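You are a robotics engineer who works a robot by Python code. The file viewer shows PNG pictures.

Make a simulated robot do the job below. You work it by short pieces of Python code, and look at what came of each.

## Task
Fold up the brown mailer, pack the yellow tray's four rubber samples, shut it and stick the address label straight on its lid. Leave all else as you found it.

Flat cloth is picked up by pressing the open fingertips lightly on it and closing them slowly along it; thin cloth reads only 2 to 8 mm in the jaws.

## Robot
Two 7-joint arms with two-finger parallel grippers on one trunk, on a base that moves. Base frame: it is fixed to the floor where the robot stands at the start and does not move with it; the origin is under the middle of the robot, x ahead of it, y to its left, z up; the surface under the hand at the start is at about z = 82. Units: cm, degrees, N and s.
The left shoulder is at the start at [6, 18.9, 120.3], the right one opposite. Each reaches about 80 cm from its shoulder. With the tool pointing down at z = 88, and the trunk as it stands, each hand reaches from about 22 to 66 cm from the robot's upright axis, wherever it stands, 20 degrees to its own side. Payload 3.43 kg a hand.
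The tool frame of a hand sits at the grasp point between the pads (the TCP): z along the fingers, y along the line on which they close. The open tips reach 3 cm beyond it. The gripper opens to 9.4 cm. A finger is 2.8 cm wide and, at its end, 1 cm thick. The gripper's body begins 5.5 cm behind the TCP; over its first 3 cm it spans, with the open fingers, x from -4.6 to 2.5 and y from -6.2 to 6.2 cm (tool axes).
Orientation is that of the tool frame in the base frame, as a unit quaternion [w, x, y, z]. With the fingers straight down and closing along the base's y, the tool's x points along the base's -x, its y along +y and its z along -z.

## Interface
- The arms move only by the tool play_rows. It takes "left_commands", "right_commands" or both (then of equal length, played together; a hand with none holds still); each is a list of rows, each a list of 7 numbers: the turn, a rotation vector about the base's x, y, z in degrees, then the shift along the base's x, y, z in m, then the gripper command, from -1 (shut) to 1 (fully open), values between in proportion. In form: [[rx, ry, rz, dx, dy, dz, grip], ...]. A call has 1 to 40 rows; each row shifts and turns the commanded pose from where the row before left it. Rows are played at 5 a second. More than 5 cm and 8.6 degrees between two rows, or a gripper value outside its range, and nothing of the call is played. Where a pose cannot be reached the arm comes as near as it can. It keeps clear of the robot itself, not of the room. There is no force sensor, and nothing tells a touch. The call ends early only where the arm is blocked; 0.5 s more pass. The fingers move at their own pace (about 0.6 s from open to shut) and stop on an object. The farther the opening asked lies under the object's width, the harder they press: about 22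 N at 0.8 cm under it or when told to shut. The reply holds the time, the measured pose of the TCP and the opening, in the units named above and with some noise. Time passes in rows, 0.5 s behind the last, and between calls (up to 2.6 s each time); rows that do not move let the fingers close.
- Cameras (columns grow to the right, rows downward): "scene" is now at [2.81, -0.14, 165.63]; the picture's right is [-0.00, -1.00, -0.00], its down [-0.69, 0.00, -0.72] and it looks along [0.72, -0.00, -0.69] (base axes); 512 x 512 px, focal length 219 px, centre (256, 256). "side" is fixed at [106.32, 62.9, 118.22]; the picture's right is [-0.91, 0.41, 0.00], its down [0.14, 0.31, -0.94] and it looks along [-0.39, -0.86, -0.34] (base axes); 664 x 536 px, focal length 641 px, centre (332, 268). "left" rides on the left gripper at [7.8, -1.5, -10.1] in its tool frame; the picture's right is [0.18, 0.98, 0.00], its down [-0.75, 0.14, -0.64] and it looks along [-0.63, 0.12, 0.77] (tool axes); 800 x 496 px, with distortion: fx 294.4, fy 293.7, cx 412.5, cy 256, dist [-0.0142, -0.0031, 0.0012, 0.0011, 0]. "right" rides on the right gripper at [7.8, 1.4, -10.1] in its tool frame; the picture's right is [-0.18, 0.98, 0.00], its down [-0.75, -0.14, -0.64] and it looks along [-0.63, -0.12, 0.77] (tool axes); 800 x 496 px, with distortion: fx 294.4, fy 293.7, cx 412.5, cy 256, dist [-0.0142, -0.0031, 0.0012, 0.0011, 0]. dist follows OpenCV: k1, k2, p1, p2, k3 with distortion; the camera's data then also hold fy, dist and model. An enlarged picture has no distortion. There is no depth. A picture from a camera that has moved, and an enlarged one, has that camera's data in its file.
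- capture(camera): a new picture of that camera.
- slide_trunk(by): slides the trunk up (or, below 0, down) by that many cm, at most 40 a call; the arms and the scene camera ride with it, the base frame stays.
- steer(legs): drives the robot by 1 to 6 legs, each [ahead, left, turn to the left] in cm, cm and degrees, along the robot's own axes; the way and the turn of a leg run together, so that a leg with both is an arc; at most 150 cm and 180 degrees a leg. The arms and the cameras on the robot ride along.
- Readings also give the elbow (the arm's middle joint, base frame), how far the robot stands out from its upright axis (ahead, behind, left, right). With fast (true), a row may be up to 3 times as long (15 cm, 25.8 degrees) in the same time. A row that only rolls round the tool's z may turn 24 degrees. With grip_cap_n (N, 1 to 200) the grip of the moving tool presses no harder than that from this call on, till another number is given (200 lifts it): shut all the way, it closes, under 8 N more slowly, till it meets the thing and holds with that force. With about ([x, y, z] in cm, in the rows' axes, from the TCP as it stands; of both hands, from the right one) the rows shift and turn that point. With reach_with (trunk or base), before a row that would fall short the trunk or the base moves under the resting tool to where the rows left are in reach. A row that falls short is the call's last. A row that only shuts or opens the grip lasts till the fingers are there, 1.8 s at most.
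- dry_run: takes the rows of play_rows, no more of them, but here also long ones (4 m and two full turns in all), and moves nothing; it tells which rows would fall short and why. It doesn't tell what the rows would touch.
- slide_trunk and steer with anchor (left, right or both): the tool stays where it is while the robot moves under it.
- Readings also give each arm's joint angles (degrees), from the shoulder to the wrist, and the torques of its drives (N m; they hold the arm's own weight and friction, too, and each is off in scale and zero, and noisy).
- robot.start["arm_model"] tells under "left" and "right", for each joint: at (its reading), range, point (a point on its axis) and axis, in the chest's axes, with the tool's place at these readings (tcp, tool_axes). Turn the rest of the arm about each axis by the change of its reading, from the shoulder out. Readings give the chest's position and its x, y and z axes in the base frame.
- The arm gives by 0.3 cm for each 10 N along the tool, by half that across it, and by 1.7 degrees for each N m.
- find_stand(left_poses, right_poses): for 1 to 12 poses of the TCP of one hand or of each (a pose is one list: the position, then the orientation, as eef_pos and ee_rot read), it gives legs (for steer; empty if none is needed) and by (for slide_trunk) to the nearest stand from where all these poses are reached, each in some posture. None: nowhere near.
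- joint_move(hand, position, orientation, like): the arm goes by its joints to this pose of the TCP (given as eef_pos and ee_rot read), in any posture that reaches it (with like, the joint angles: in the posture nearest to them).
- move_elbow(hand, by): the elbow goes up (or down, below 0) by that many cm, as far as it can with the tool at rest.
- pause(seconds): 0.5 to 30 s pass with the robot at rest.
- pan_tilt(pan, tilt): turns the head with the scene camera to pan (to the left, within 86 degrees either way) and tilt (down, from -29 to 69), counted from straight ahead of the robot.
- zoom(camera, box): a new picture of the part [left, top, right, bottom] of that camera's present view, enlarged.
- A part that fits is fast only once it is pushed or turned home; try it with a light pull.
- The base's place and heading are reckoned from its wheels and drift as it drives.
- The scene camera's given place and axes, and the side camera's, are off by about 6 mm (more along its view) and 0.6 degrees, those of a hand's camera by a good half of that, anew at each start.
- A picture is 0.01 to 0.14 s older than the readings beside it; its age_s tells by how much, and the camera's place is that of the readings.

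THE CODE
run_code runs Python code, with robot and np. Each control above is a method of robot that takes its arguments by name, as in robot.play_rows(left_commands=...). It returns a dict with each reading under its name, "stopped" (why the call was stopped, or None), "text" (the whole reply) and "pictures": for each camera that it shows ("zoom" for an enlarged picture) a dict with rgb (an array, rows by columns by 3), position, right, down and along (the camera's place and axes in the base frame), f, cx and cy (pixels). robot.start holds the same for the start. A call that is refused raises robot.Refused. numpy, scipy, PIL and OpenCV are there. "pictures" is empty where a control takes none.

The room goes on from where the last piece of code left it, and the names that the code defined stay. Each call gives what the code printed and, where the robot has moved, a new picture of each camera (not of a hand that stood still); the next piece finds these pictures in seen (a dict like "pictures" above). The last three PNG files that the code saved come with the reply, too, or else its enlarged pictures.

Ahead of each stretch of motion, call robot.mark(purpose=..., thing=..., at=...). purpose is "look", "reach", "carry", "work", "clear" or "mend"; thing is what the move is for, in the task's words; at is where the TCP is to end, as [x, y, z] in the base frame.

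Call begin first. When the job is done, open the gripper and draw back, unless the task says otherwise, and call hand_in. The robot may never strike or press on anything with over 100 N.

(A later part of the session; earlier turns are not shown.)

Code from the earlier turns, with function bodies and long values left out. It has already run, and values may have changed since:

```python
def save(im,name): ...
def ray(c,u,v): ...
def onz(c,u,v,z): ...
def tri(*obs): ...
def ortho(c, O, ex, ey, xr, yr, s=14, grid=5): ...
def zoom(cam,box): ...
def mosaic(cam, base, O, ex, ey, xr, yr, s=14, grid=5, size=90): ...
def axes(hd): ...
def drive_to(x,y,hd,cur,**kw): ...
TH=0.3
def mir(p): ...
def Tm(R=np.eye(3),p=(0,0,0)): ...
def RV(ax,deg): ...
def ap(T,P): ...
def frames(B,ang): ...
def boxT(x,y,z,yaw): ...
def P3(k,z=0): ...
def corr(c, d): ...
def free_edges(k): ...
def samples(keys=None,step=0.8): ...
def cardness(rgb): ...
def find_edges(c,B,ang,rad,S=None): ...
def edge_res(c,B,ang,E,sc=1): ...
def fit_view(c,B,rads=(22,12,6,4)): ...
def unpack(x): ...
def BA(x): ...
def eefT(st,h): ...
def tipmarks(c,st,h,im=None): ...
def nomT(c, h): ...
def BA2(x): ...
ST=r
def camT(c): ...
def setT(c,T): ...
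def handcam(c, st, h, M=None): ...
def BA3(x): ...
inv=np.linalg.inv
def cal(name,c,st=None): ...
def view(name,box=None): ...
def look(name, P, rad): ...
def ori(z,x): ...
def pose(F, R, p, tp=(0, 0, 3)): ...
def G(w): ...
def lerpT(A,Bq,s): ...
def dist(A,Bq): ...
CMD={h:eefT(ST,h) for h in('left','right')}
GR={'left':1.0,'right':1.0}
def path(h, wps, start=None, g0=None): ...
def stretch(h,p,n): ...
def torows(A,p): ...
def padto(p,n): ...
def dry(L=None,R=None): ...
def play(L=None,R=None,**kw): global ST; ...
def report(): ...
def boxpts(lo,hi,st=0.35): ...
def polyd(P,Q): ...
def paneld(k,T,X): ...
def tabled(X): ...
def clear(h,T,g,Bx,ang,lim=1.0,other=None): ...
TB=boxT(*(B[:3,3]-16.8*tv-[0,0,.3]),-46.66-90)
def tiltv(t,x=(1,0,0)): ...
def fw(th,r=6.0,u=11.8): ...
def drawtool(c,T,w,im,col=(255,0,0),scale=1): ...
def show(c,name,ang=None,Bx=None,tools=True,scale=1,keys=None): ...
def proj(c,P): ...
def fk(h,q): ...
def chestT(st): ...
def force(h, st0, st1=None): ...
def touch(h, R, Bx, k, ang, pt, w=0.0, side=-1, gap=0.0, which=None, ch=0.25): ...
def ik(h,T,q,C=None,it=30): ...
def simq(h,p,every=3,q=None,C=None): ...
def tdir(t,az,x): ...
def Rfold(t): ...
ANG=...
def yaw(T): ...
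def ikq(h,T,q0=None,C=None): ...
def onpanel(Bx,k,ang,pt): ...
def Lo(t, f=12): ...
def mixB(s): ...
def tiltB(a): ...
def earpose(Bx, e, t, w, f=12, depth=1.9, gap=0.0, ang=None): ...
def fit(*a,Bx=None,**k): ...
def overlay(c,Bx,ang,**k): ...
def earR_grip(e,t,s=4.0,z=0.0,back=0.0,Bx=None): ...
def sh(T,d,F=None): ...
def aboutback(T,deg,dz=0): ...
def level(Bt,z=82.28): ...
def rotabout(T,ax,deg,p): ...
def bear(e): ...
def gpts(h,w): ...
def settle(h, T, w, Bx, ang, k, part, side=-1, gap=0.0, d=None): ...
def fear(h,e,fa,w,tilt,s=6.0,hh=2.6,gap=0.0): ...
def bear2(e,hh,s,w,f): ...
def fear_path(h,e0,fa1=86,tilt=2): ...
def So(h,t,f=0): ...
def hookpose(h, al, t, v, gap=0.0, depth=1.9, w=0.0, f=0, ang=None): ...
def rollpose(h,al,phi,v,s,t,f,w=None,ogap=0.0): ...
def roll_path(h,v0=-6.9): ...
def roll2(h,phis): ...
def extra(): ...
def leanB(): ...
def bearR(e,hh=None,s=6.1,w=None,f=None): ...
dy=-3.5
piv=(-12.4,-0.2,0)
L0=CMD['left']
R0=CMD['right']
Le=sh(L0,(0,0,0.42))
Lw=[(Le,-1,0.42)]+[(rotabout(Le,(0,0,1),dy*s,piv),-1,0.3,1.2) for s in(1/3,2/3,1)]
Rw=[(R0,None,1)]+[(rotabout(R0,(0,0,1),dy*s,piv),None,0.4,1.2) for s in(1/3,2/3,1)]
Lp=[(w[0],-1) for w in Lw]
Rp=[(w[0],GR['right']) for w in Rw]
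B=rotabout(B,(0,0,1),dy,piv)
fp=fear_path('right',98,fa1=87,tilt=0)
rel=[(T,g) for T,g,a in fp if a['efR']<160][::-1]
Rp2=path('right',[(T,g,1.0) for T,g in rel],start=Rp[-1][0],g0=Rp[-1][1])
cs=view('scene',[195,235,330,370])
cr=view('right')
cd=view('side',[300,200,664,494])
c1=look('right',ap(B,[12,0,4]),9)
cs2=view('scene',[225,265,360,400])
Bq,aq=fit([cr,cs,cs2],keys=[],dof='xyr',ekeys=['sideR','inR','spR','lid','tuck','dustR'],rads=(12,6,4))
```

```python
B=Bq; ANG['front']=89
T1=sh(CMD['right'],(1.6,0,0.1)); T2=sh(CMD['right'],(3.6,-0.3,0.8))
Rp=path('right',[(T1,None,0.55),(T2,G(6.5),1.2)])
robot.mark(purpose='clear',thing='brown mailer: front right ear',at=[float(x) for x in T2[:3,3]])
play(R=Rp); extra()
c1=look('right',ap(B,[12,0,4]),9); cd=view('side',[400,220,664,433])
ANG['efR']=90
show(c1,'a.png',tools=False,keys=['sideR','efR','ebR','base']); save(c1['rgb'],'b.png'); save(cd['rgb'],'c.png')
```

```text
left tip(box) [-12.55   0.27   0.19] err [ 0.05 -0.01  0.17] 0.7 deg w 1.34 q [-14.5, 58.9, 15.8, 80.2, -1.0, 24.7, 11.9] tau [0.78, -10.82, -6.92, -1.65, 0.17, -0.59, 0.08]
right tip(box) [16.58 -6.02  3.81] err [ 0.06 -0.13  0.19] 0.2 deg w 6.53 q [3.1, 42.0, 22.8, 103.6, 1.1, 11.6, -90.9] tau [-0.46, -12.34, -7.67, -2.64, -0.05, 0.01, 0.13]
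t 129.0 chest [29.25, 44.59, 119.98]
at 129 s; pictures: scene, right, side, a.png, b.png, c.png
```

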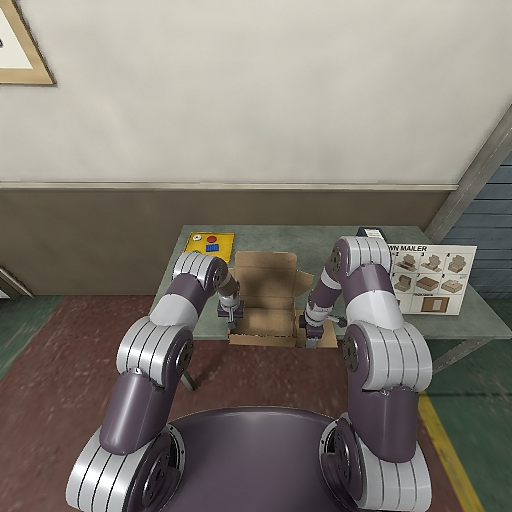

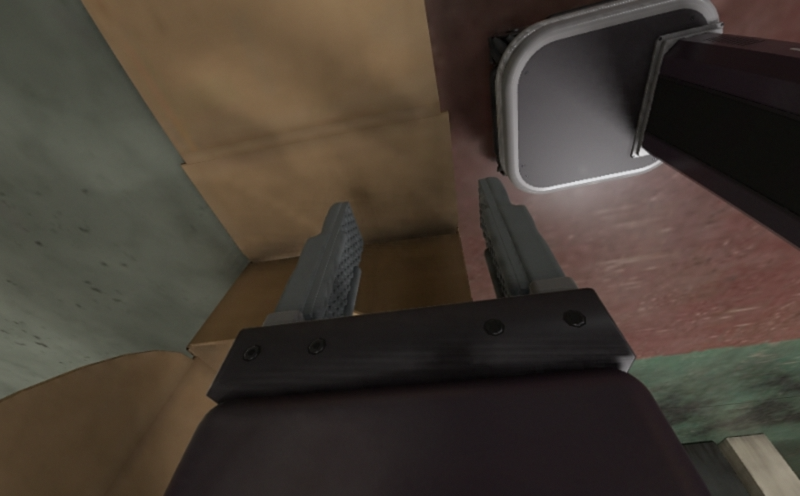

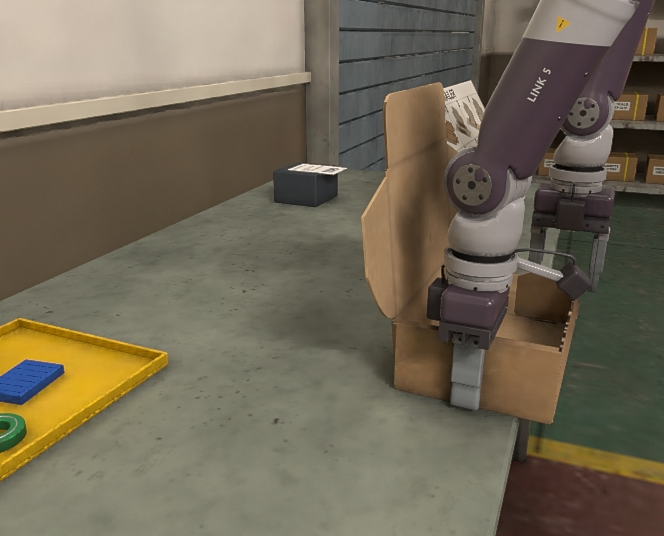

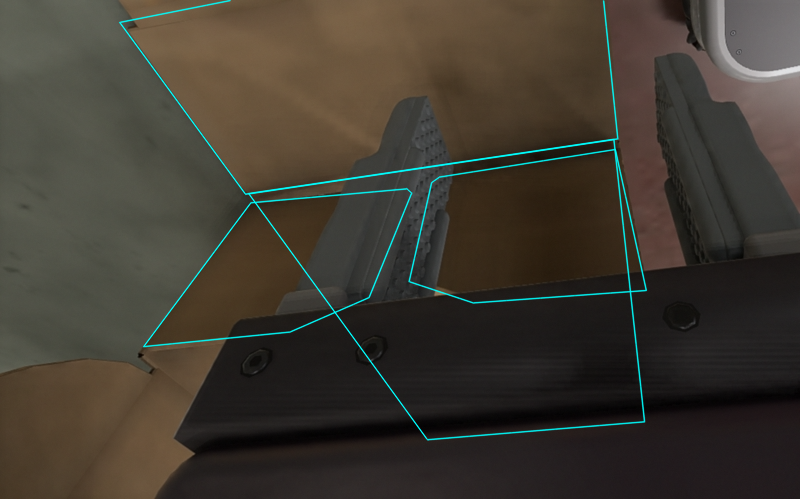

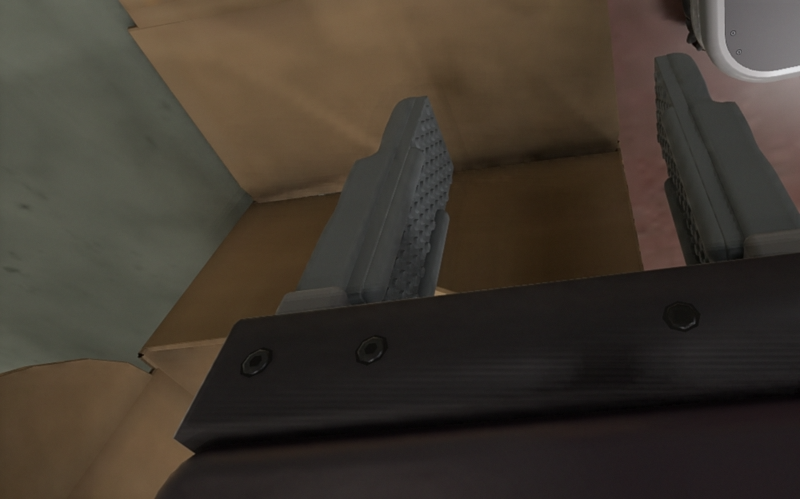

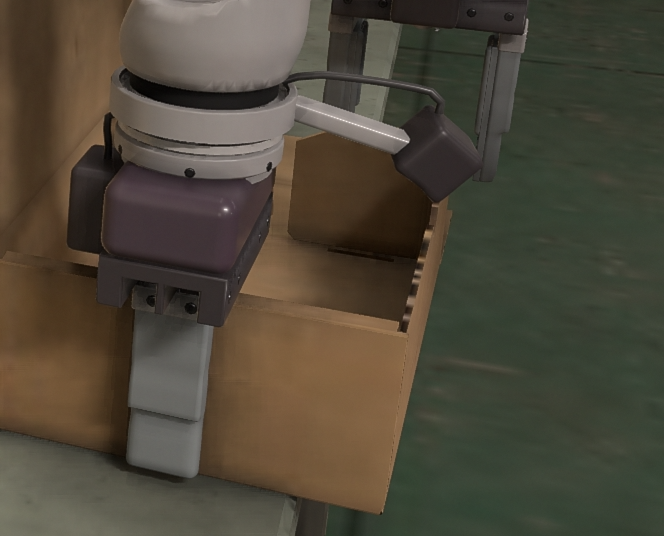

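```python
ANG['efR']=87; ANG['ebR']=89
print('corner in TB',ap(inv(TB)@B,[28.78,-7.65,0]))
P=roll_path('right')[:13]+roll2('right',(52,64,76,90,104,118,132,146,158,168))
P=roll_path('right')[:13]
for T,g,a in P+roll2('right',(52,64,76,90,104,118,132,146,158,168)):
    print(a['sideR'],round(a['spR']*2),ap(inv(B)@T,[0,0,3]),'%.1f'%((g+1)*4.7),clear('right',T,g,B,a,0.9,other=(CMD['left'],G(1.34))))
H0=hookpose('right',0,35,-6.9,gap=0.5)
print(ap(inv(B)@H0,[0,0,3]),clear('right',H0,-1,B,ANG,2))
```

```text
corner in TB [30.34 -4.41  0.3 ]
0 0 [28.5  -6.9  -2.37] 0.0 ['f+/inR -0.08', 'f-/inR 0.52']
5 1 [28.43 -6.9  -0.77] 0.0 ['f+/inR -0.08', 'f-/inR 0.53']
12 3 [28.08 -6.9   1.44] 0.0 ['f+/inR -0.09', 'f-/inR 0.55']
20 5 [27.31 -6.85  3.88] 0.0 ['f+/inR -0.10', 'f-/inR 0.57']
30 6 [25.94 -6.8   6.54] 0.0 ['f+/inR -0.14', 'f-/inR 0.59']
40 6 [24.21 -6.74  8.81] 0.0 ['f+/inR -0.14', 'f-/inR 0.62']
50 6 [22.11 -6.68 10.74] 0.0 ['f+/inR -0.15', 'f-/inR 0.64']
60 6 [20.04 -6.68 11.69] 0.0 ['f+/inR -0.00']
70 6 [18.02 -5.08 12.58] 0.6 ['f+/inR 0.00']
80 6 [16.08 -3.23 12.9 ] 1.8 ['f+/inR -0.00']
90 8 [13.95 -1.32 12.74] 3.2 ['f+/inR 0.00']
90 22 [13.15  0.21 12.1 ] 4.8 ['f+/inR -0.00']
90 38 [11.8   0.95 11.3 ] 5.5 ['f+/inR 0.00']
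90 52 [11.37  1.15  9.8 ] 7.7 ['f+/inR -0.00']
90 64 [10.63  1.06  8.96] 7.9 ['f+/inR 0.00']
90 76 [9.9  0.91 8.11] 7.5 ['f+/inR 0.00', 'f-/efR 0.37', 'f-/ebR 0.59', 'f-/sideR 0.50']
90 90 [9.48 0.71 6.88] 7.2 ['f+/inR 0.00', 'f-/efR -0.12', 'f-/ebR 0.14', 'f-/sideR 0.05']
90 104 [9.41 0.46 5.6 ] 7.1 ['f+/inR 0.00', 'f-/efR -0.12', 'f-/ebR 0.14', 'f-/sideR 0.05']
90 118 [9.55 0.19 4.36] 6.6 ['f+/inR 0.00', 'f-/efR -0.12', 'f-/ebR 0.14', 'f-/sideR 0.05']
90 132 [ 9.89 -0.    3.25] 5.8 ['f+/inR -0.00', 'f-/efR -0.12', 'f-/ebR 0.14', 'f-/sideR 0.05']
90 146 [10.41 -0.    2.3 ] 4.6 ['f+/inR -0.00', 'f-/efR -0.12', 'f-/ebR 0.14', 'f-/sideR 0.05', 'f-/spR 0.74']
90 158 [11.02 -0.    1.62] 3.5 ['f+/inR -0.00', 'f-/efR -0.10', 'f-/ebR 0.14', 'f-/sideR 0.05', 'f-/spR 0.44', 'f-/inR 0.84']
90 168 [11.64  0.    1.27] 2.5 ['f+/inR 0.00', 'f-/efR -0.11', 'f-/ebR 0.14', 'f-/sideR 0.05', 'f-/spR 0.20', 'f-/inR 0.60']
[28.99 -6.9  -2.72] ['f+/inR 0.31', 'f-/inR 1.11']
at 129 s; pictures: none, as the robot has not moved
```

```python
H0=hookpose('right',0,35,-6.9,gap=0.5)
Hp=sh(H0,(3.1,0,4.4))
M=lerpT(CMD['right'],Hp,0.5); M=sh(M,(0,0,4.6-ap(inv(B)@M,[0,0,3])[2]))
Ap=path('right',[(M,G(1.5),2.5),(Hp,-1,2.5),(H0,-1,1.6)])
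for T,g in Ap: print(ap(inv(B)@T,[0,0,3]),clear('right',T,g,B,ANG,1.2))
P1=roll_path('right')[:13]+roll2('right',(52,64,76,90,104,118))
Rl=path('right',[(T,g,1.5,5) for T,g,a in P1],start=H0,g0=-1)
print(len(Ap),len(Rl))
q=simq('right',Ap); q=simq('right',Rl,q=q)
dry(R=Ap+Rl)
```

```text
[17.81 -6.32  3.76] []
[19.06 -6.48  3.9 ] []
[20.31 -6.61  4.05] []
[21.54 -6.72  4.21] []
[22.77 -6.82  4.38] []
[24.   -6.89  4.56] []
[25.23 -6.95  4.23] []
[26.46 -6.98  3.76] []
[27.7  -7.    3.29] []
[28.95 -6.99  2.83] []
[30.21 -6.97  2.36] []
[31.48 -6.92  1.9 ] []
[31.62 -6.9   1.02] []
[30.75 -6.9  -0.22] ['f+/inR 0.90']
[29.87 -6.9  -1.47] ['f+/inR 0.31']
[28.99 -6.9  -2.72] ['f+/inR 0.31', 'f-/inR 1.11']
16 26
0 [  7.  43.  22. 102.   9.  15. -95.] 
3 [ 17.  46.  19.  97.  20.  27. -94.] 
6 [ 27.  51.  17.  92.  25.  38. -87.] 
9 [ 36.  60.  14.  84.  29.  47. -77.] 
12 [ 43.  67.  12.  78.  34.  53. -67.] 
15 [ 40.  71.  14.  76.  38.  49. -70.] 
0 [ 39.  68.  14.  79.  38.  48. -70.] 
3 [ 39.  60.  15.  85.  39.  48. -70.] 
6 [ 37.  52.  16.  93.  43.  47. -72.] 
9 [ 34.  44.  18. 100.  48.  46. -75.] 
12 [ 30.  38.  20. 105.  55.  43. -79.] 
15 [ 23.  39.  18. 103.  57.  43. -73.] 
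18 [ 18.  43.  16.  98.  59.  43. -68.] 
21 [ 14.  47.  17.  94.  61.  40. -67.] 
24 [  6.  51.  14.  94.  52.  29. -50.] 
25 [  3.  53.  12.  95.  44.  26. -41.] 
right 42 rows: every row is in reach
at 129 s; pictures: scene, side
```

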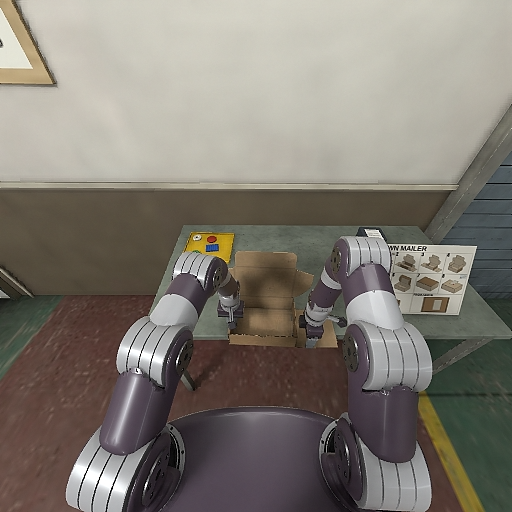

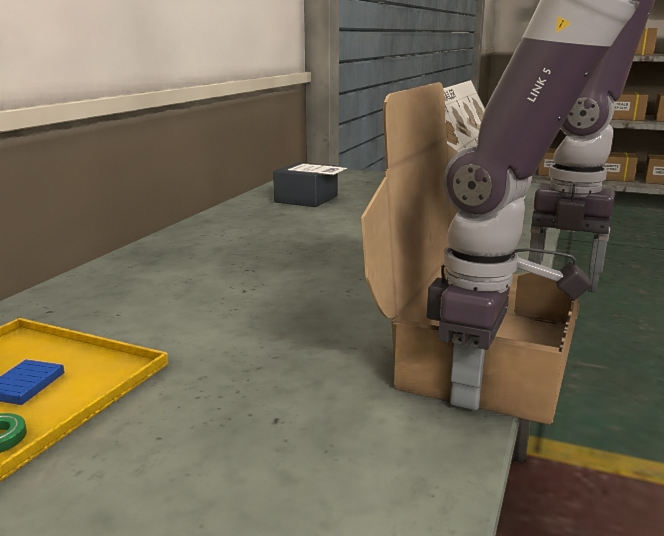

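```python
robot.mark(purpose='reach',thing='brown mailer: right side flap',at=[float(x) for x in H0[:3,3]])
play(R=Ap); extra()
P1=roll_path('right')[:13]
Rl=path('right',[(T,g,1.5,5) for T,g,a in P1])
robot.mark(purpose='work',thing='brown mailer: raise the right side wall and roll it over',at=[float(x) for x in Rl[-1][0][:3,3]])
play(R=Rl); extra()
ANG.update(sideR=90,spR=19,inR=19)
cs=view('scene',[215,235,350,370]); cr=view('right'); cd=view('side',[330,130,664,400])
show(cs,'a.png',scale=2); show(cr,'b.png'); show(cd,'c.png')
```

```text
left tip(box) [-12.52   0.22   0.18] err [-0.    0.02  0.16] 0.8 deg w 1.34 q [-14.5, 58.9, 15.8, 80.3, -1.0, 24.5, 11.8] tau [0.85, -10.66, -7.76, -2.06, 0.48, 0.38, -0.15]
right tip(box) [29.11 -7.05 -2.46] err [-0.18  0.03  0.26] 0.2 deg w 0.0 q [39.9, 69.3, 15.8, 75.8, 37.7, 48.3, -69.4] tau [0.03, -15.71, -7.35, -2.35, 0.19, 0.55, 0.04]
t 132.7 chest [29.21, 44.44, 120.03]
left tip(box) [-12.36   0.38   0.12] err [-0.02 -0.21  0.1 ] 0.7 deg w 1.34 q [-14.5, 58.9, 15.9, 80.3, -1.2, 24.4, 12.5] tau [-0.21, -11.54, -7.0, -1.26, 0.13, 0.15, -0.27]
right tip(box) [11.97  1.03 11.52] err [-0.08 -0.18  0.22] 0.1 deg w 5.44 q [15.6, 42.0, 20.0, 93.7, 59.4, 42.6, -66.4] tau [-0.88, -13.18, -8.44, -4.11, 0.54, 0.61, 0.17]
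t 137.1 chest [29.22, 44.49, 119.91]
at 137 s; pictures: scene, right, side, a.png, b.png, c.png
```

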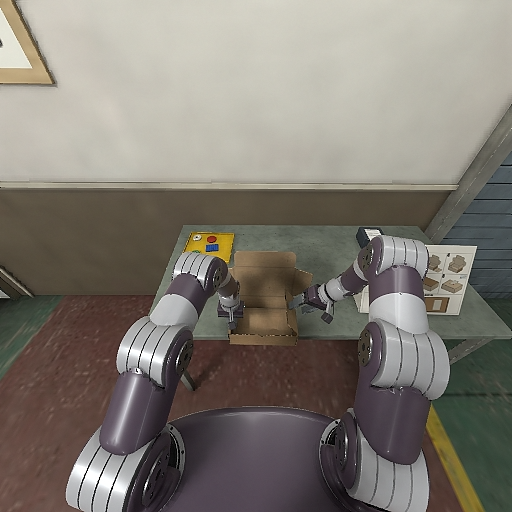

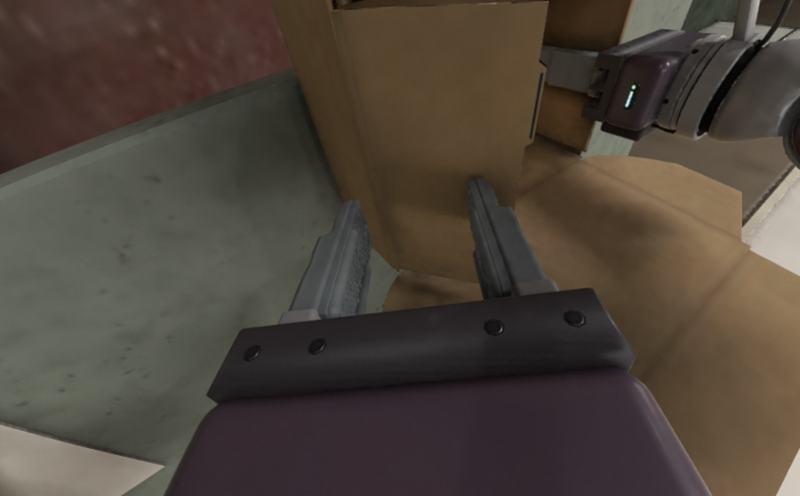

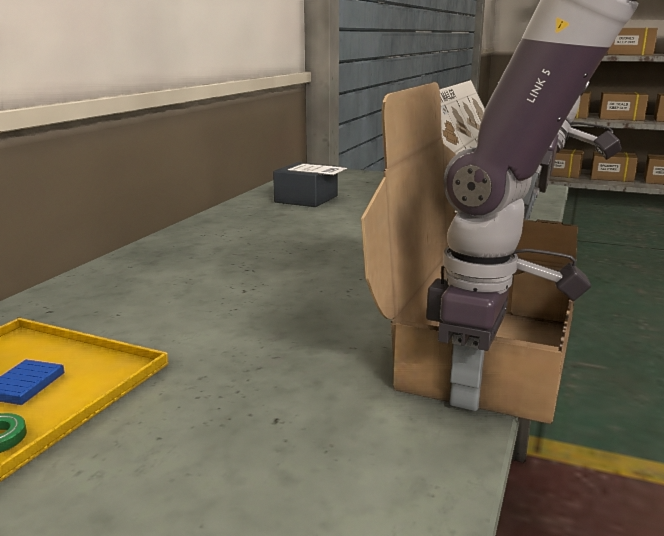

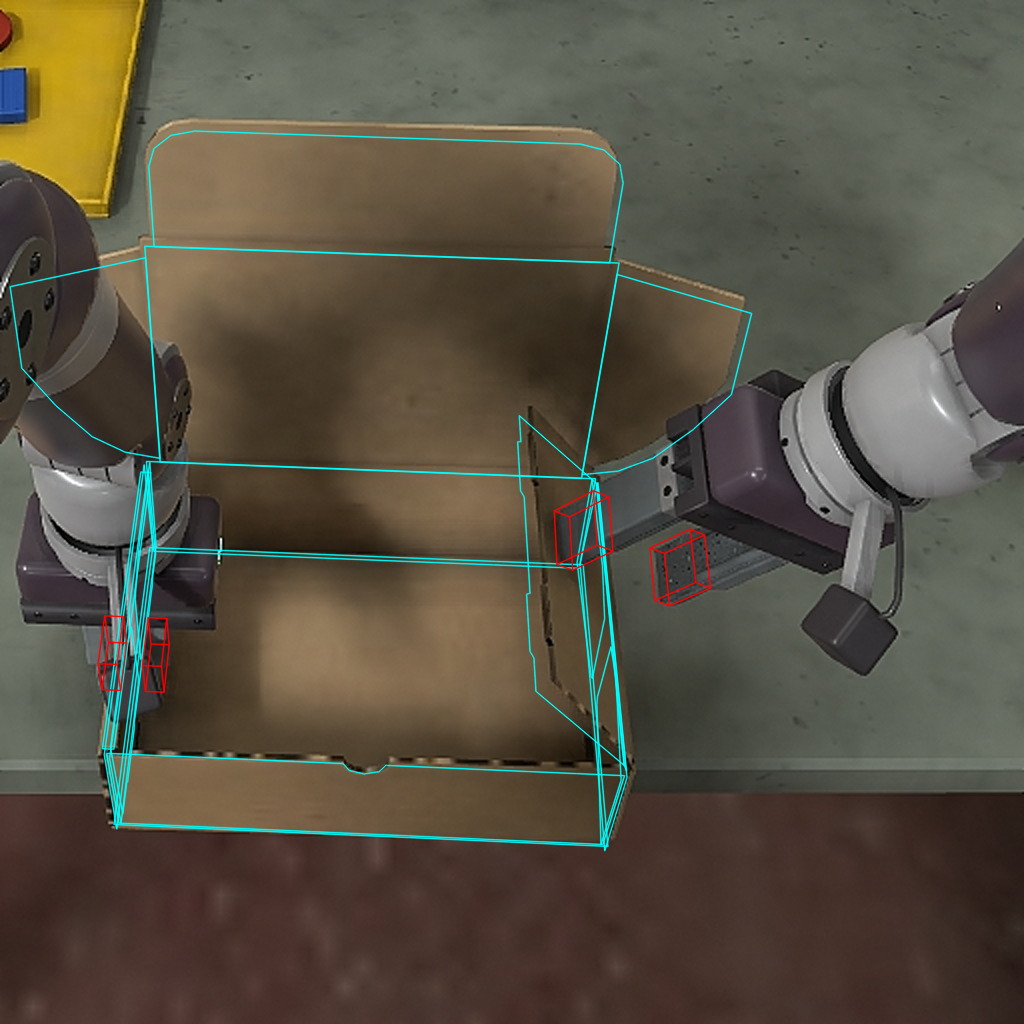

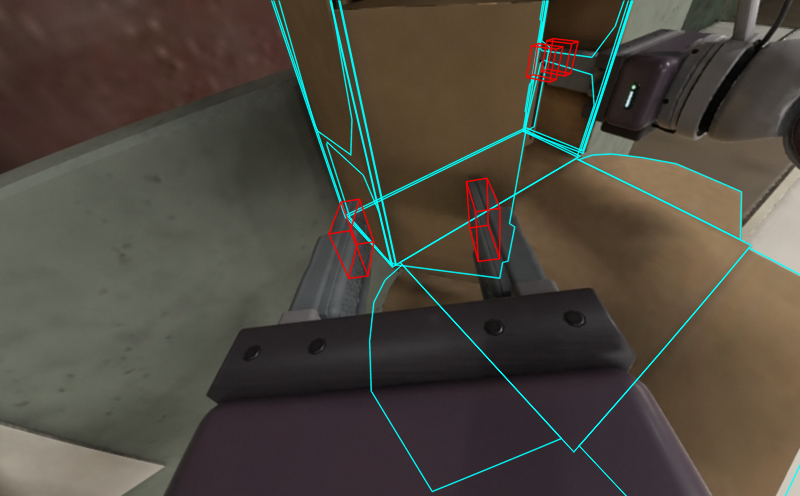

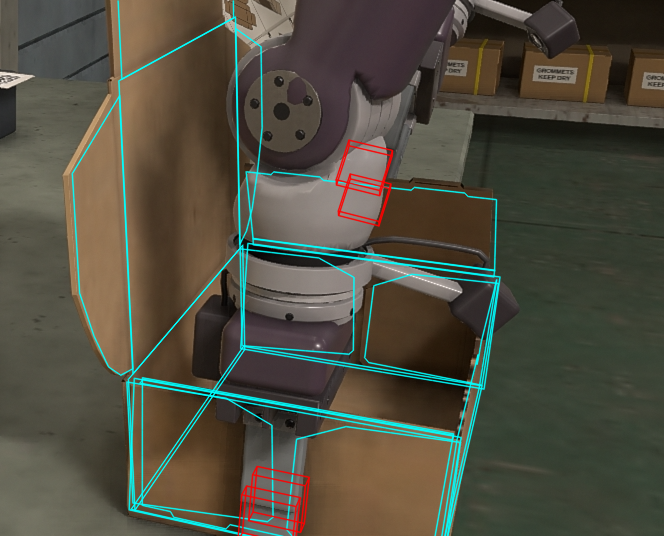

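```python
cd2=view('side',[340,60,664,460]) 
Bq,aq=fit([cr,cs,cd,cd2],keys=['spR+inR','back'],dof='xyrb',ekeys=['sideR','inR','lid','tuck','dustR','dustL','front','sideL'],rads=(14,7,4))
print(inv(B)@Bq)
show(cs,'a.png',Bx=Bq,ang=aq,scale=2); show(cr,'b.png',Bx=Bq,ang=aq); show(cd,'c.png',Bx=Bq,ang=aq)
```

```text
fit xyrb [-0.05  0.05  1.35  0.22] {'spR+inR': 18.0, 'back': 84.2} [(1, 2.43), (23, 0.12), (17, 0.23), (32, 0.82)] pts 
[[ 1.   -0.02  0.   -0.05]
 [ 0.02  1.    0.    0.05]
 [-0.    0.    1.    0.  ]
 [ 0.    0.    0.    1.  ]]
at 137 s; pictures: a.png, b.png, c.png
```

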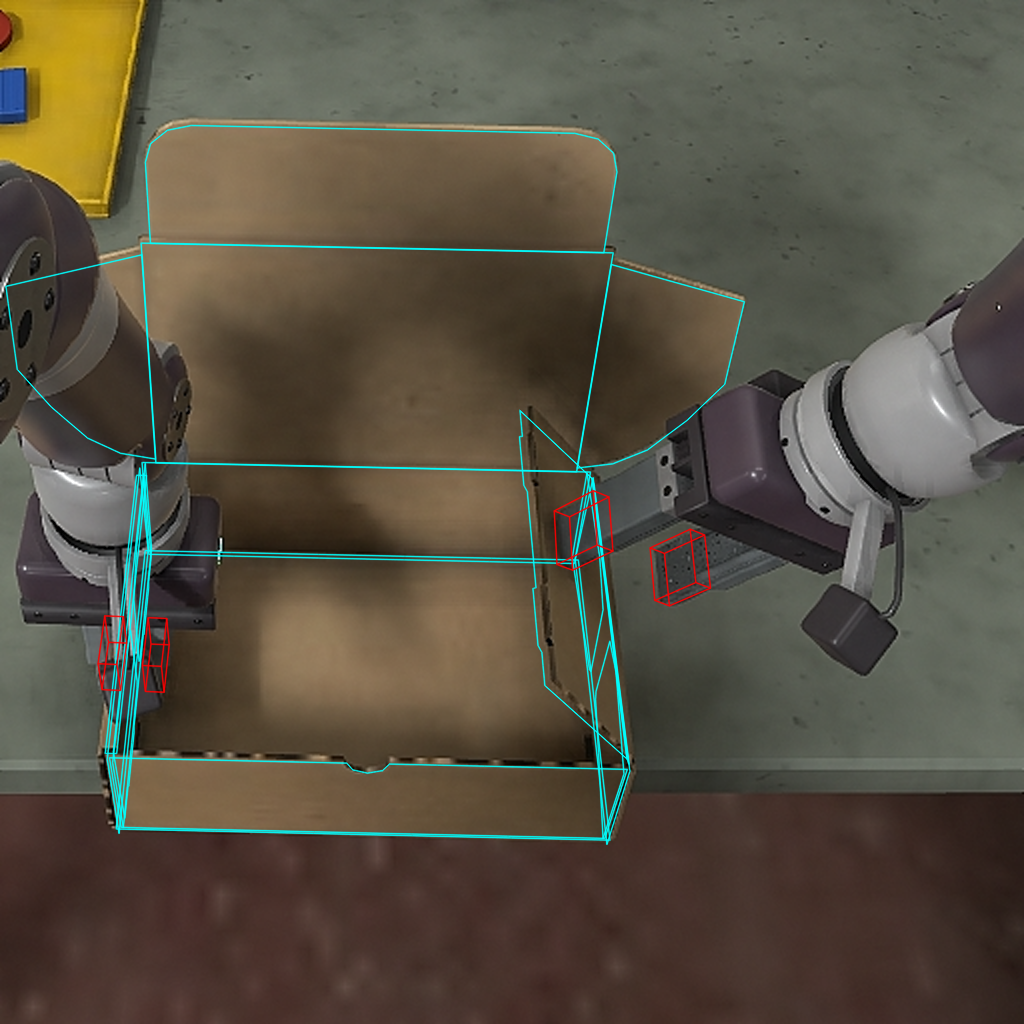

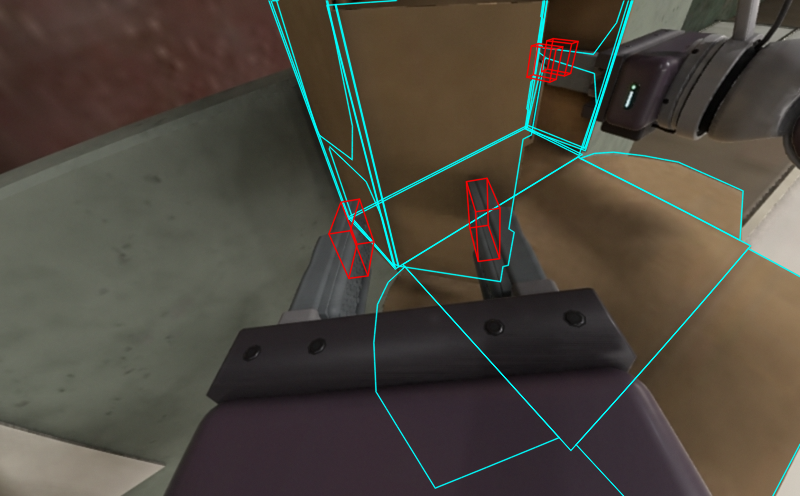

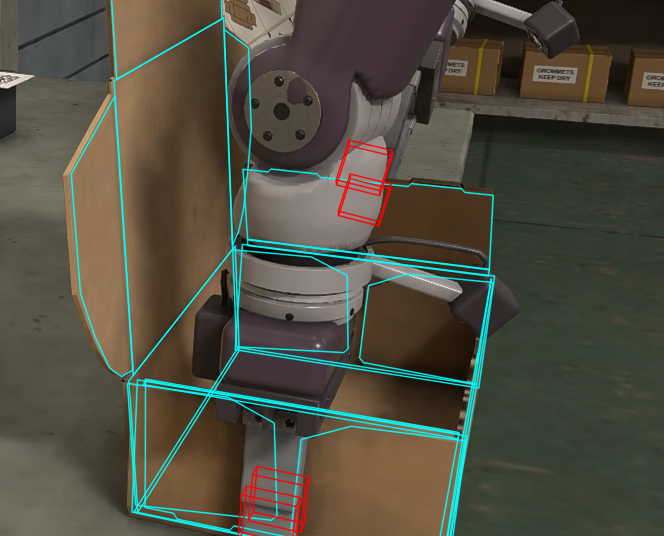

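```python
B=level(Bq); ANG['back']=84.5
P2=roll2('right',(52,64,76,90,104,118,132))
Rl=path('right',[(T,g,1.2,5) for T,g,a in P2])
robot.mark(purpose='work',thing='brown mailer: roll the right inner wall over the ears',at=[float(x) for x in Rl[-1][0][:3,3]])
play(R=Rl); extra()
ANG.update(sideR=90,spR=66,inR=66)
cs=view('scene',[215,235,350,370]); cr=view('right'); cd=view('side',[330,130,664,400])
show(cs,'a.png',scale=2); show(cr,'b.png'); show(cd,'c.png')
```

```text
left tip(box) [-12.46   0.44   0.12] err [-0.01  0.03  0.1 ] 0.7 deg w 1.34 q [-14.6, 58.9, 15.9, 80.4, -1.1, 24.5, 12.2] tau [0.75, -11.64, -8.08, -2.16, 0.35, 0.44, -0.32]
right tip(box) [9.97 0.04 3.42] err [-0.04 -0.08  0.17] 0.3 deg w 5.78 q [1.0, 53.0, 13.7, 91.7, 31.7, 24.7, -28.2] tau [0.84, -14.05, -7.49, -2.59, -0.15, -0.11, 0.07]
t 139.2 chest [29.33, 44.42, 120.05]
at 139 s; pictures: scene, right, side, a.png, b.png, c.png
```

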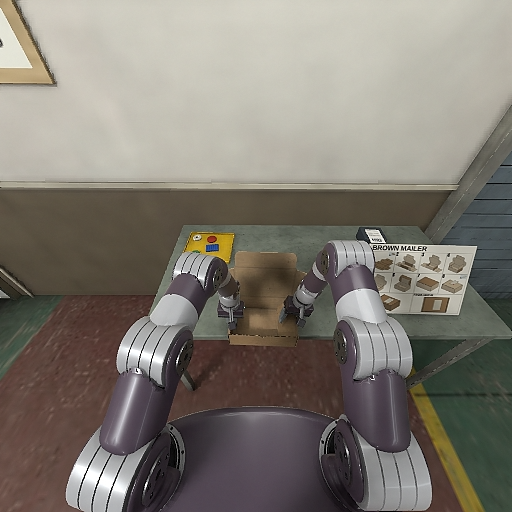

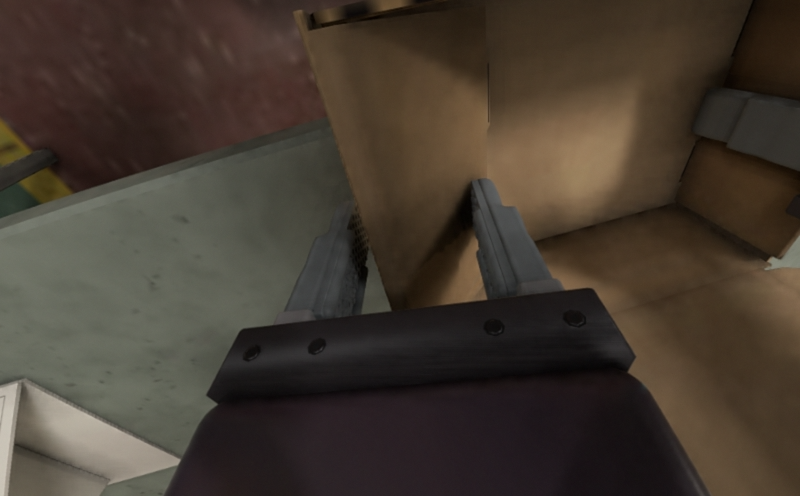

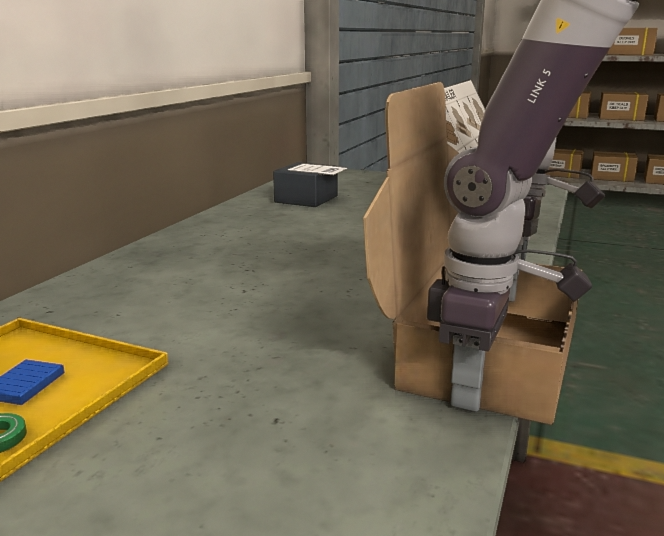

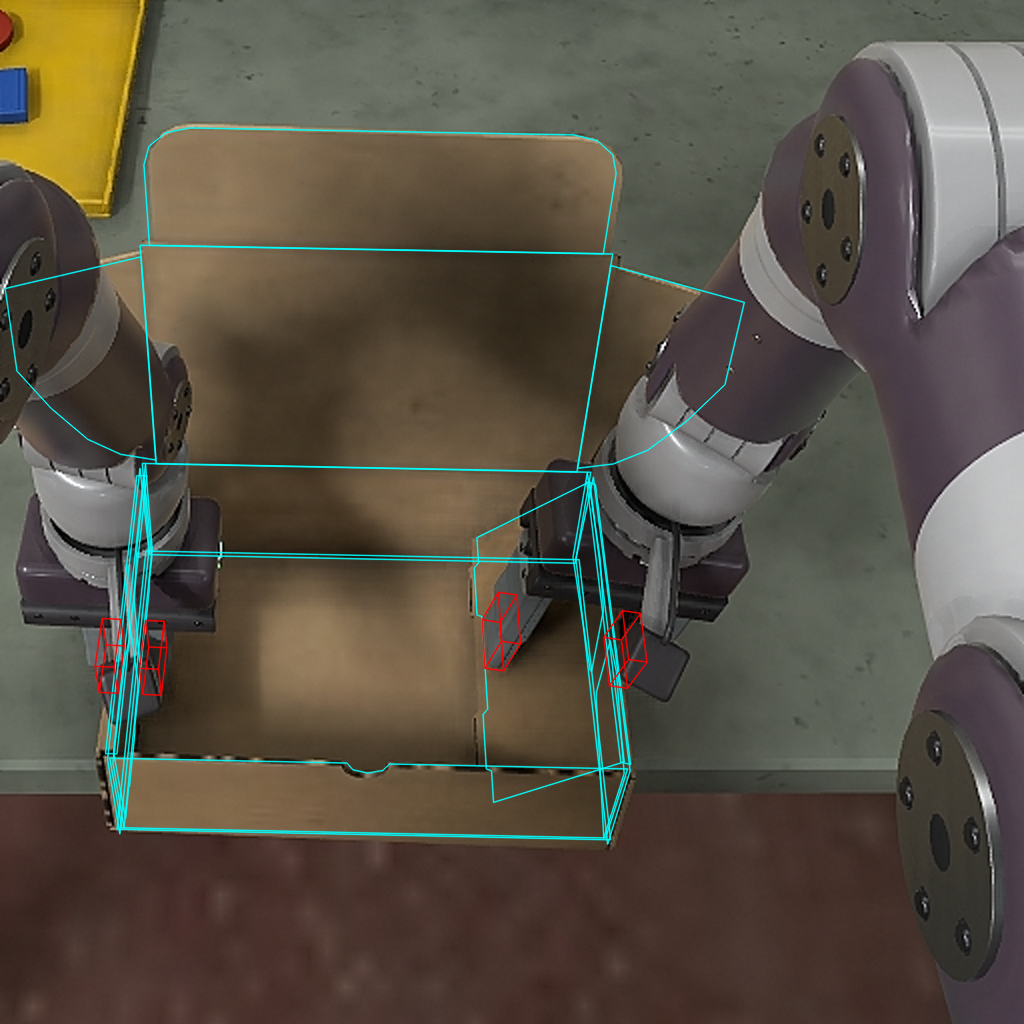

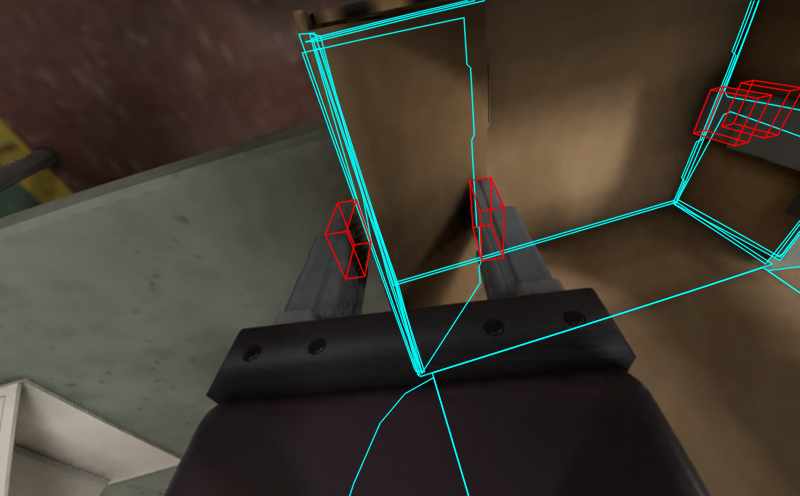

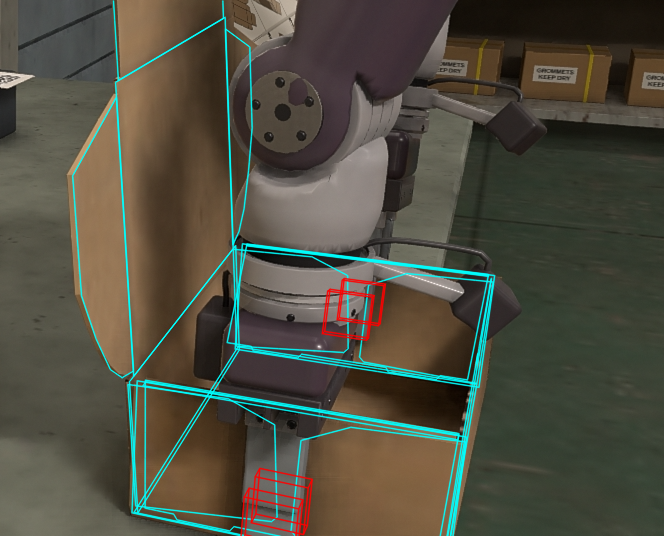

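```python
F=frames(B,{**ANG,'sideR':90,'spR':90,'inR':90})
uo=ap(inv(B)@F['sideR'],[16,0,-TH])[0]; ui=ap(inv(B)@F['inR'],[25,0,-TH])[0]
print('outer',uo,'inner face',ui,'tab z',ap(inv(B)@F['inR'],[29.1,0,0]))
def sq(t,w,z,du=0.15): return pose(B,So('right',t),(uo+du,0,z),tp=(0,-w/2,3))
W=[(T,g,1.0,4) for T,g,a in roll2('right',(146,))]
W+=[(sq(-1,3.9,1.0,0.25),G(3.9),1.0,4),(sq(-3,3.45,0.75,0.45),G(3.45),0.5,3)]
Rl=path('right',W)
for t,w,z,du,gw in((-1,3.0,0.8,0.3,2.8),(1.5,2.55,0.85,0.2,2.0),(4,2.1,0.9,0.1,1.2),(6,1.7,0.9,0.05,0.4),(6,1.35,0.9,0.05,0),(6,1.35,0.9,0.05,0)):
    Rl.append((sq(t,w,z,du),G(gw)))
for T,g in Rl: print(ap(inv(B)@T,[0,0,3]),'%.2f'%((g+1)*4.7),clear('right',T,g,B,{**ANG,'spR':0,'inR':0},0.5))
dry(R=Rl)
```

```text
outer 12.64820000000001 inner face 11.801720000000012 tab z [12.1   0.   -0.16]
[10.24  0.    2.61] 4.99 ['f-/efR -0.12', 'f-/ebR 0.14', 'f-/sideR 0.05', 'body/inR -0.15', 'wrist/inR -0.02', 'cam/inR -0.12']
[10.52  0.    2.02] 4.46 ['f-/efR -0.08', 'f-/ebR 0.18', 'f-/sideR 0.10', 'body/inR -0.14', 'wrist/inR -0.04', 'cam/inR 0.11']
[10.74  0.    1.48] 4.18 ['f-/efR -0.09', 'f-/ebR 0.16', 'f-/sideR 0.07', 'f-/spR 0.24', 'f-/inR 0.27', 'body/inR -0.14', 'wrist/inR -0.12']
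[10.97  0.    0.95] 3.88 ['f-/efR -0.15', 'f-/ebR 0.04', 'f-/sideR -0.07', 'f-/spR -0.08', 'f-/inR -0.06', 'body/inR -0.15', 'wrist/inR -0.12']
[11.38  0.    0.66] 3.45 ['f-/efR -0.15', 'f-/ebR 0.03', 'f-/sideR -0.11', 'f-/spR -0.14', 'f-/inR 0.01', 'body/inR -0.14', 'wrist/inR -0.14']
[11.45  0.    0.77] 2.80 ['f-/efR -0.13', 'f-/ebR -0.01', 'f-/sideR -0.12', 'f-/spR -0.13', 'f-/inR 0.05', 'body/inR -0.15', 'wrist/inR -0.01']
[11.57  0.    0.88] 2.00 ['f-/efR -0.15', 'f-/ebR -0.12', 'f-/sideR -0.15', 'f-/spR -0.09', 'f-/inR 0.06', 'body/inR -0.11', 'wrist/inR -0.01', 'cam/inR 0.08']
[11.7   0.    0.97] 1.20 ['f-/efR -0.15', 'f-/ebR -0.15', 'f-/sideR -0.15', 'f-/spR -0.05', 'f-/inR -0.01', 'body/inR -0.14', 'wrist/inR -0.04', 'cam/inR -0.14']
[11.85  0.    0.99] 0.40 ['f+/efR 0.06', 'f+/ebR -0.14', 'f+/sideR -0.13', 'f+/spR -0.06', 'f+/inR -0.14', 'f-/efR -0.15', 'f-/ebR -0.15', 'f-/sideR -0.15', 'f-/spR -0.04', 'f-/inR -0.01', 'body/inR -0.15', 'wrist/inR -0.13', 'cam/inR -0.15']
[12.03  0.    0.97] 0.00 ['f+/efR -0.15', 'f+/ebR -0.15', 'f+/sideR -0.15', 'f+/spR -0.13', 'f+/inR -0.10', 'f-/efR -0.14', 'f-/ebR -0.15', 'f-/sideR -0.15', 'f-/spR -0.07', 'f-/inR -0.03', 'body/inR -0.14', 'wrist/inR -0.08', 'cam/inR -0.14']
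[12.03  0.    0.97] 0.00 ['f+/efR -0.15', 'f+/ebR -0.15', 'f+/sideR -0.15', 'f+/spR -0.13', 'f+/inR -0.10', 'f-/efR -0.14', 'f-/ebR -0.15', 'f-/sideR -0.15', 'f-/spR -0.07', 'f-/inR -0.03', 'body/inR -0.14', 'wrist/inR -0.08', 'cam/inR -0.14']
right 11 rows: every row is in reach
at 139 s; pictures: scene, side
```

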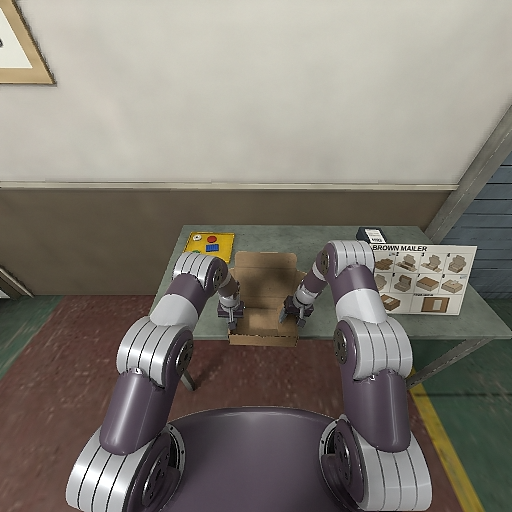

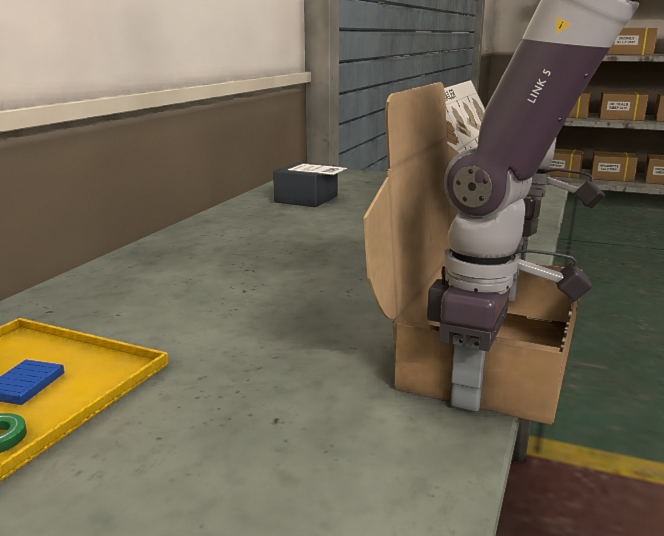

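```python
robot.mark(purpose='work',thing='brown mailer: press the right inner wall out against the ears',at=[float(x) for x in Rl[-1][0][:3,3]])
S0=ST
play(R=Rl); extra()
print('force',force('right',S0))
ANG.update(sideR=90,spR=90,inR=90)
cs=view('scene',[215,235,350,370]); cr=view('right'); c1=look('right',ap(B,[11.5,-4,1]),5)
show(cs,'a.png',scale=2); save(c1['rgb'],'b.png')
```

```text
left tip(box) [-12.27   0.47   0.05] err [-0.12 -0.11  0.03] 0.8 deg w 1.34 q [-14.6, 59.0, 15.9, 80.3, -0.6, 24.5, 11.8] tau [3.15, -12.16, -7.7, -1.37, -0.47, -0.01, -0.09]
right tip(box) [11.8   0.17  1.36] err [0.31 0.04 0.4 ] 0.7 deg w 1.69 q [-0.4, 57.1, 11.4, 91.5, 15.3, 20.5, -11.7] tau [4.19, -11.82, -6.38, -2.33, -0.92, -0.28, -0.24]
t 141.6 chest [29.36, 44.45, 120.05]
force [ 7.86 -0.46 -3.73]
at 142 s; pictures: scene, right, side, a.png, b.png
```

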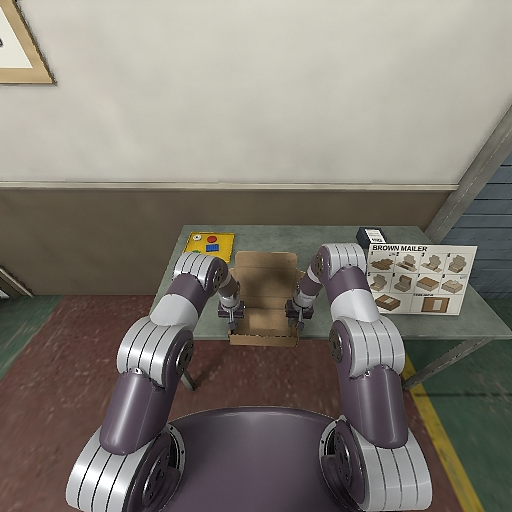

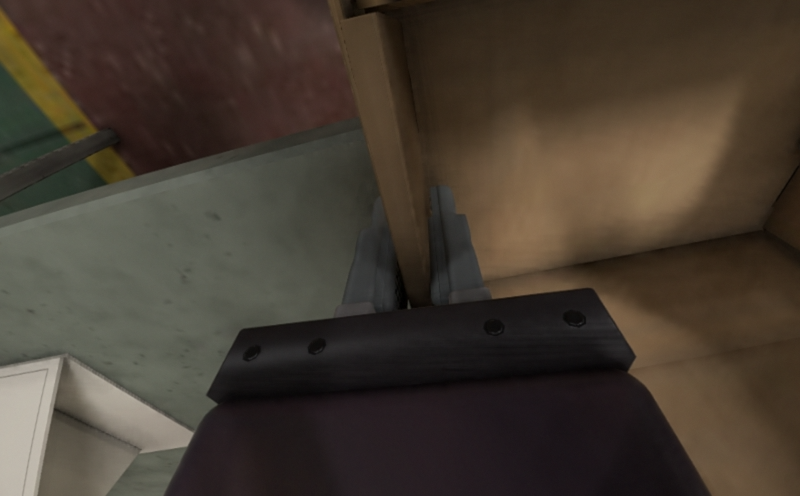

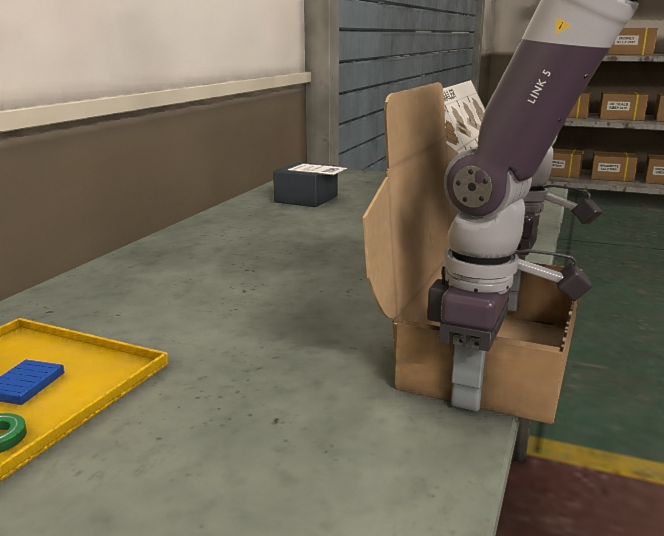

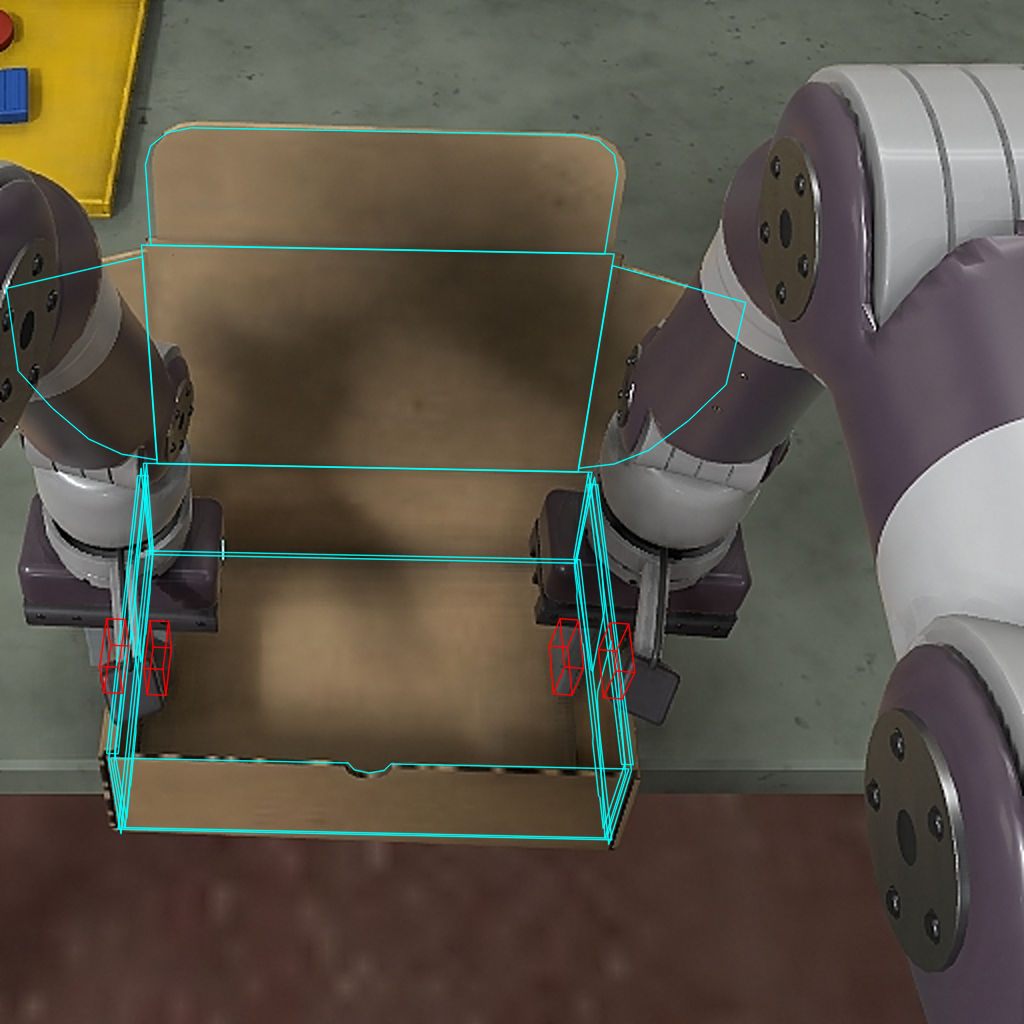

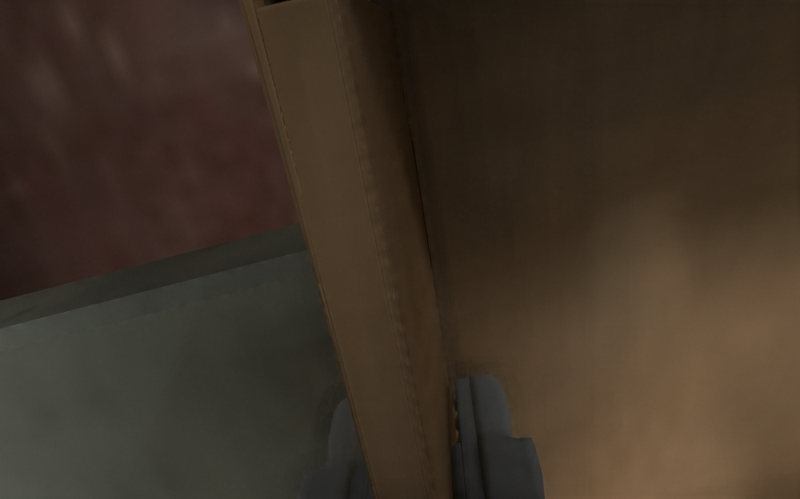

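```python
Rl=[(pose(B,So('right',3),(12.1,0.05,1.0)),-1),(pose(B,So('right',0.5),(12.25,0.05,0.95)),-1),(pose(B,So('right',-0.7),(12.3,0.05,0.7)),-1),(pose(B,So('right',-0.7),(12.3,0.05,0.35)),-1),(pose(B,So('right',-0.7),(12.3,0.05,0.05)),-1),(pose(B,So('right',-0.7),(12.3,0.05,-0.15)),-1)]
robot.mark(purpose='work',thing='brown mailer: press the right wall down so its tabs drop in',at=[float(x) for x in Rl[-1][0][:3,3]])
play(R=Rl); extra()
print('force',force('right',S0))
cr=view('right'); c1=look('right',ap(B,[11.5,-4,1]),5); c2=look('left',ap(B,[-11.5,-4,1]),5)
save(c1['rgb'],'a.png'); save(c2['rgb'],'b.png')
```

```text
left tip(box) [-12.21   0.46   0.05] err [-0.17 -0.15  0.03] 0.8 deg w 1.34 q [-14.6, 59.5, 15.6, 79.6, -0.4, 25.0, 11.6] tau [2.98, -12.14, -7.28, -0.84, -0.47, 0.22, -0.04]
right tip(box) [12.18  0.2   0.97] err [ 0.16 -0.04  1.12] 0.8 deg w 1.54 q [-3.1, 58.3, 10.4, 91.1, -0.4, 19.9, 5.7] tau [0.7, -4.17, -2.33, -1.69, -0.46, -0.69, -0.1]
t 143.2 chest [29.08, 44.69, 119.99]
force [ -0.06   3.37 -24.95]
at 143 s; pictures: scene, right, side, a.png, b.png
```

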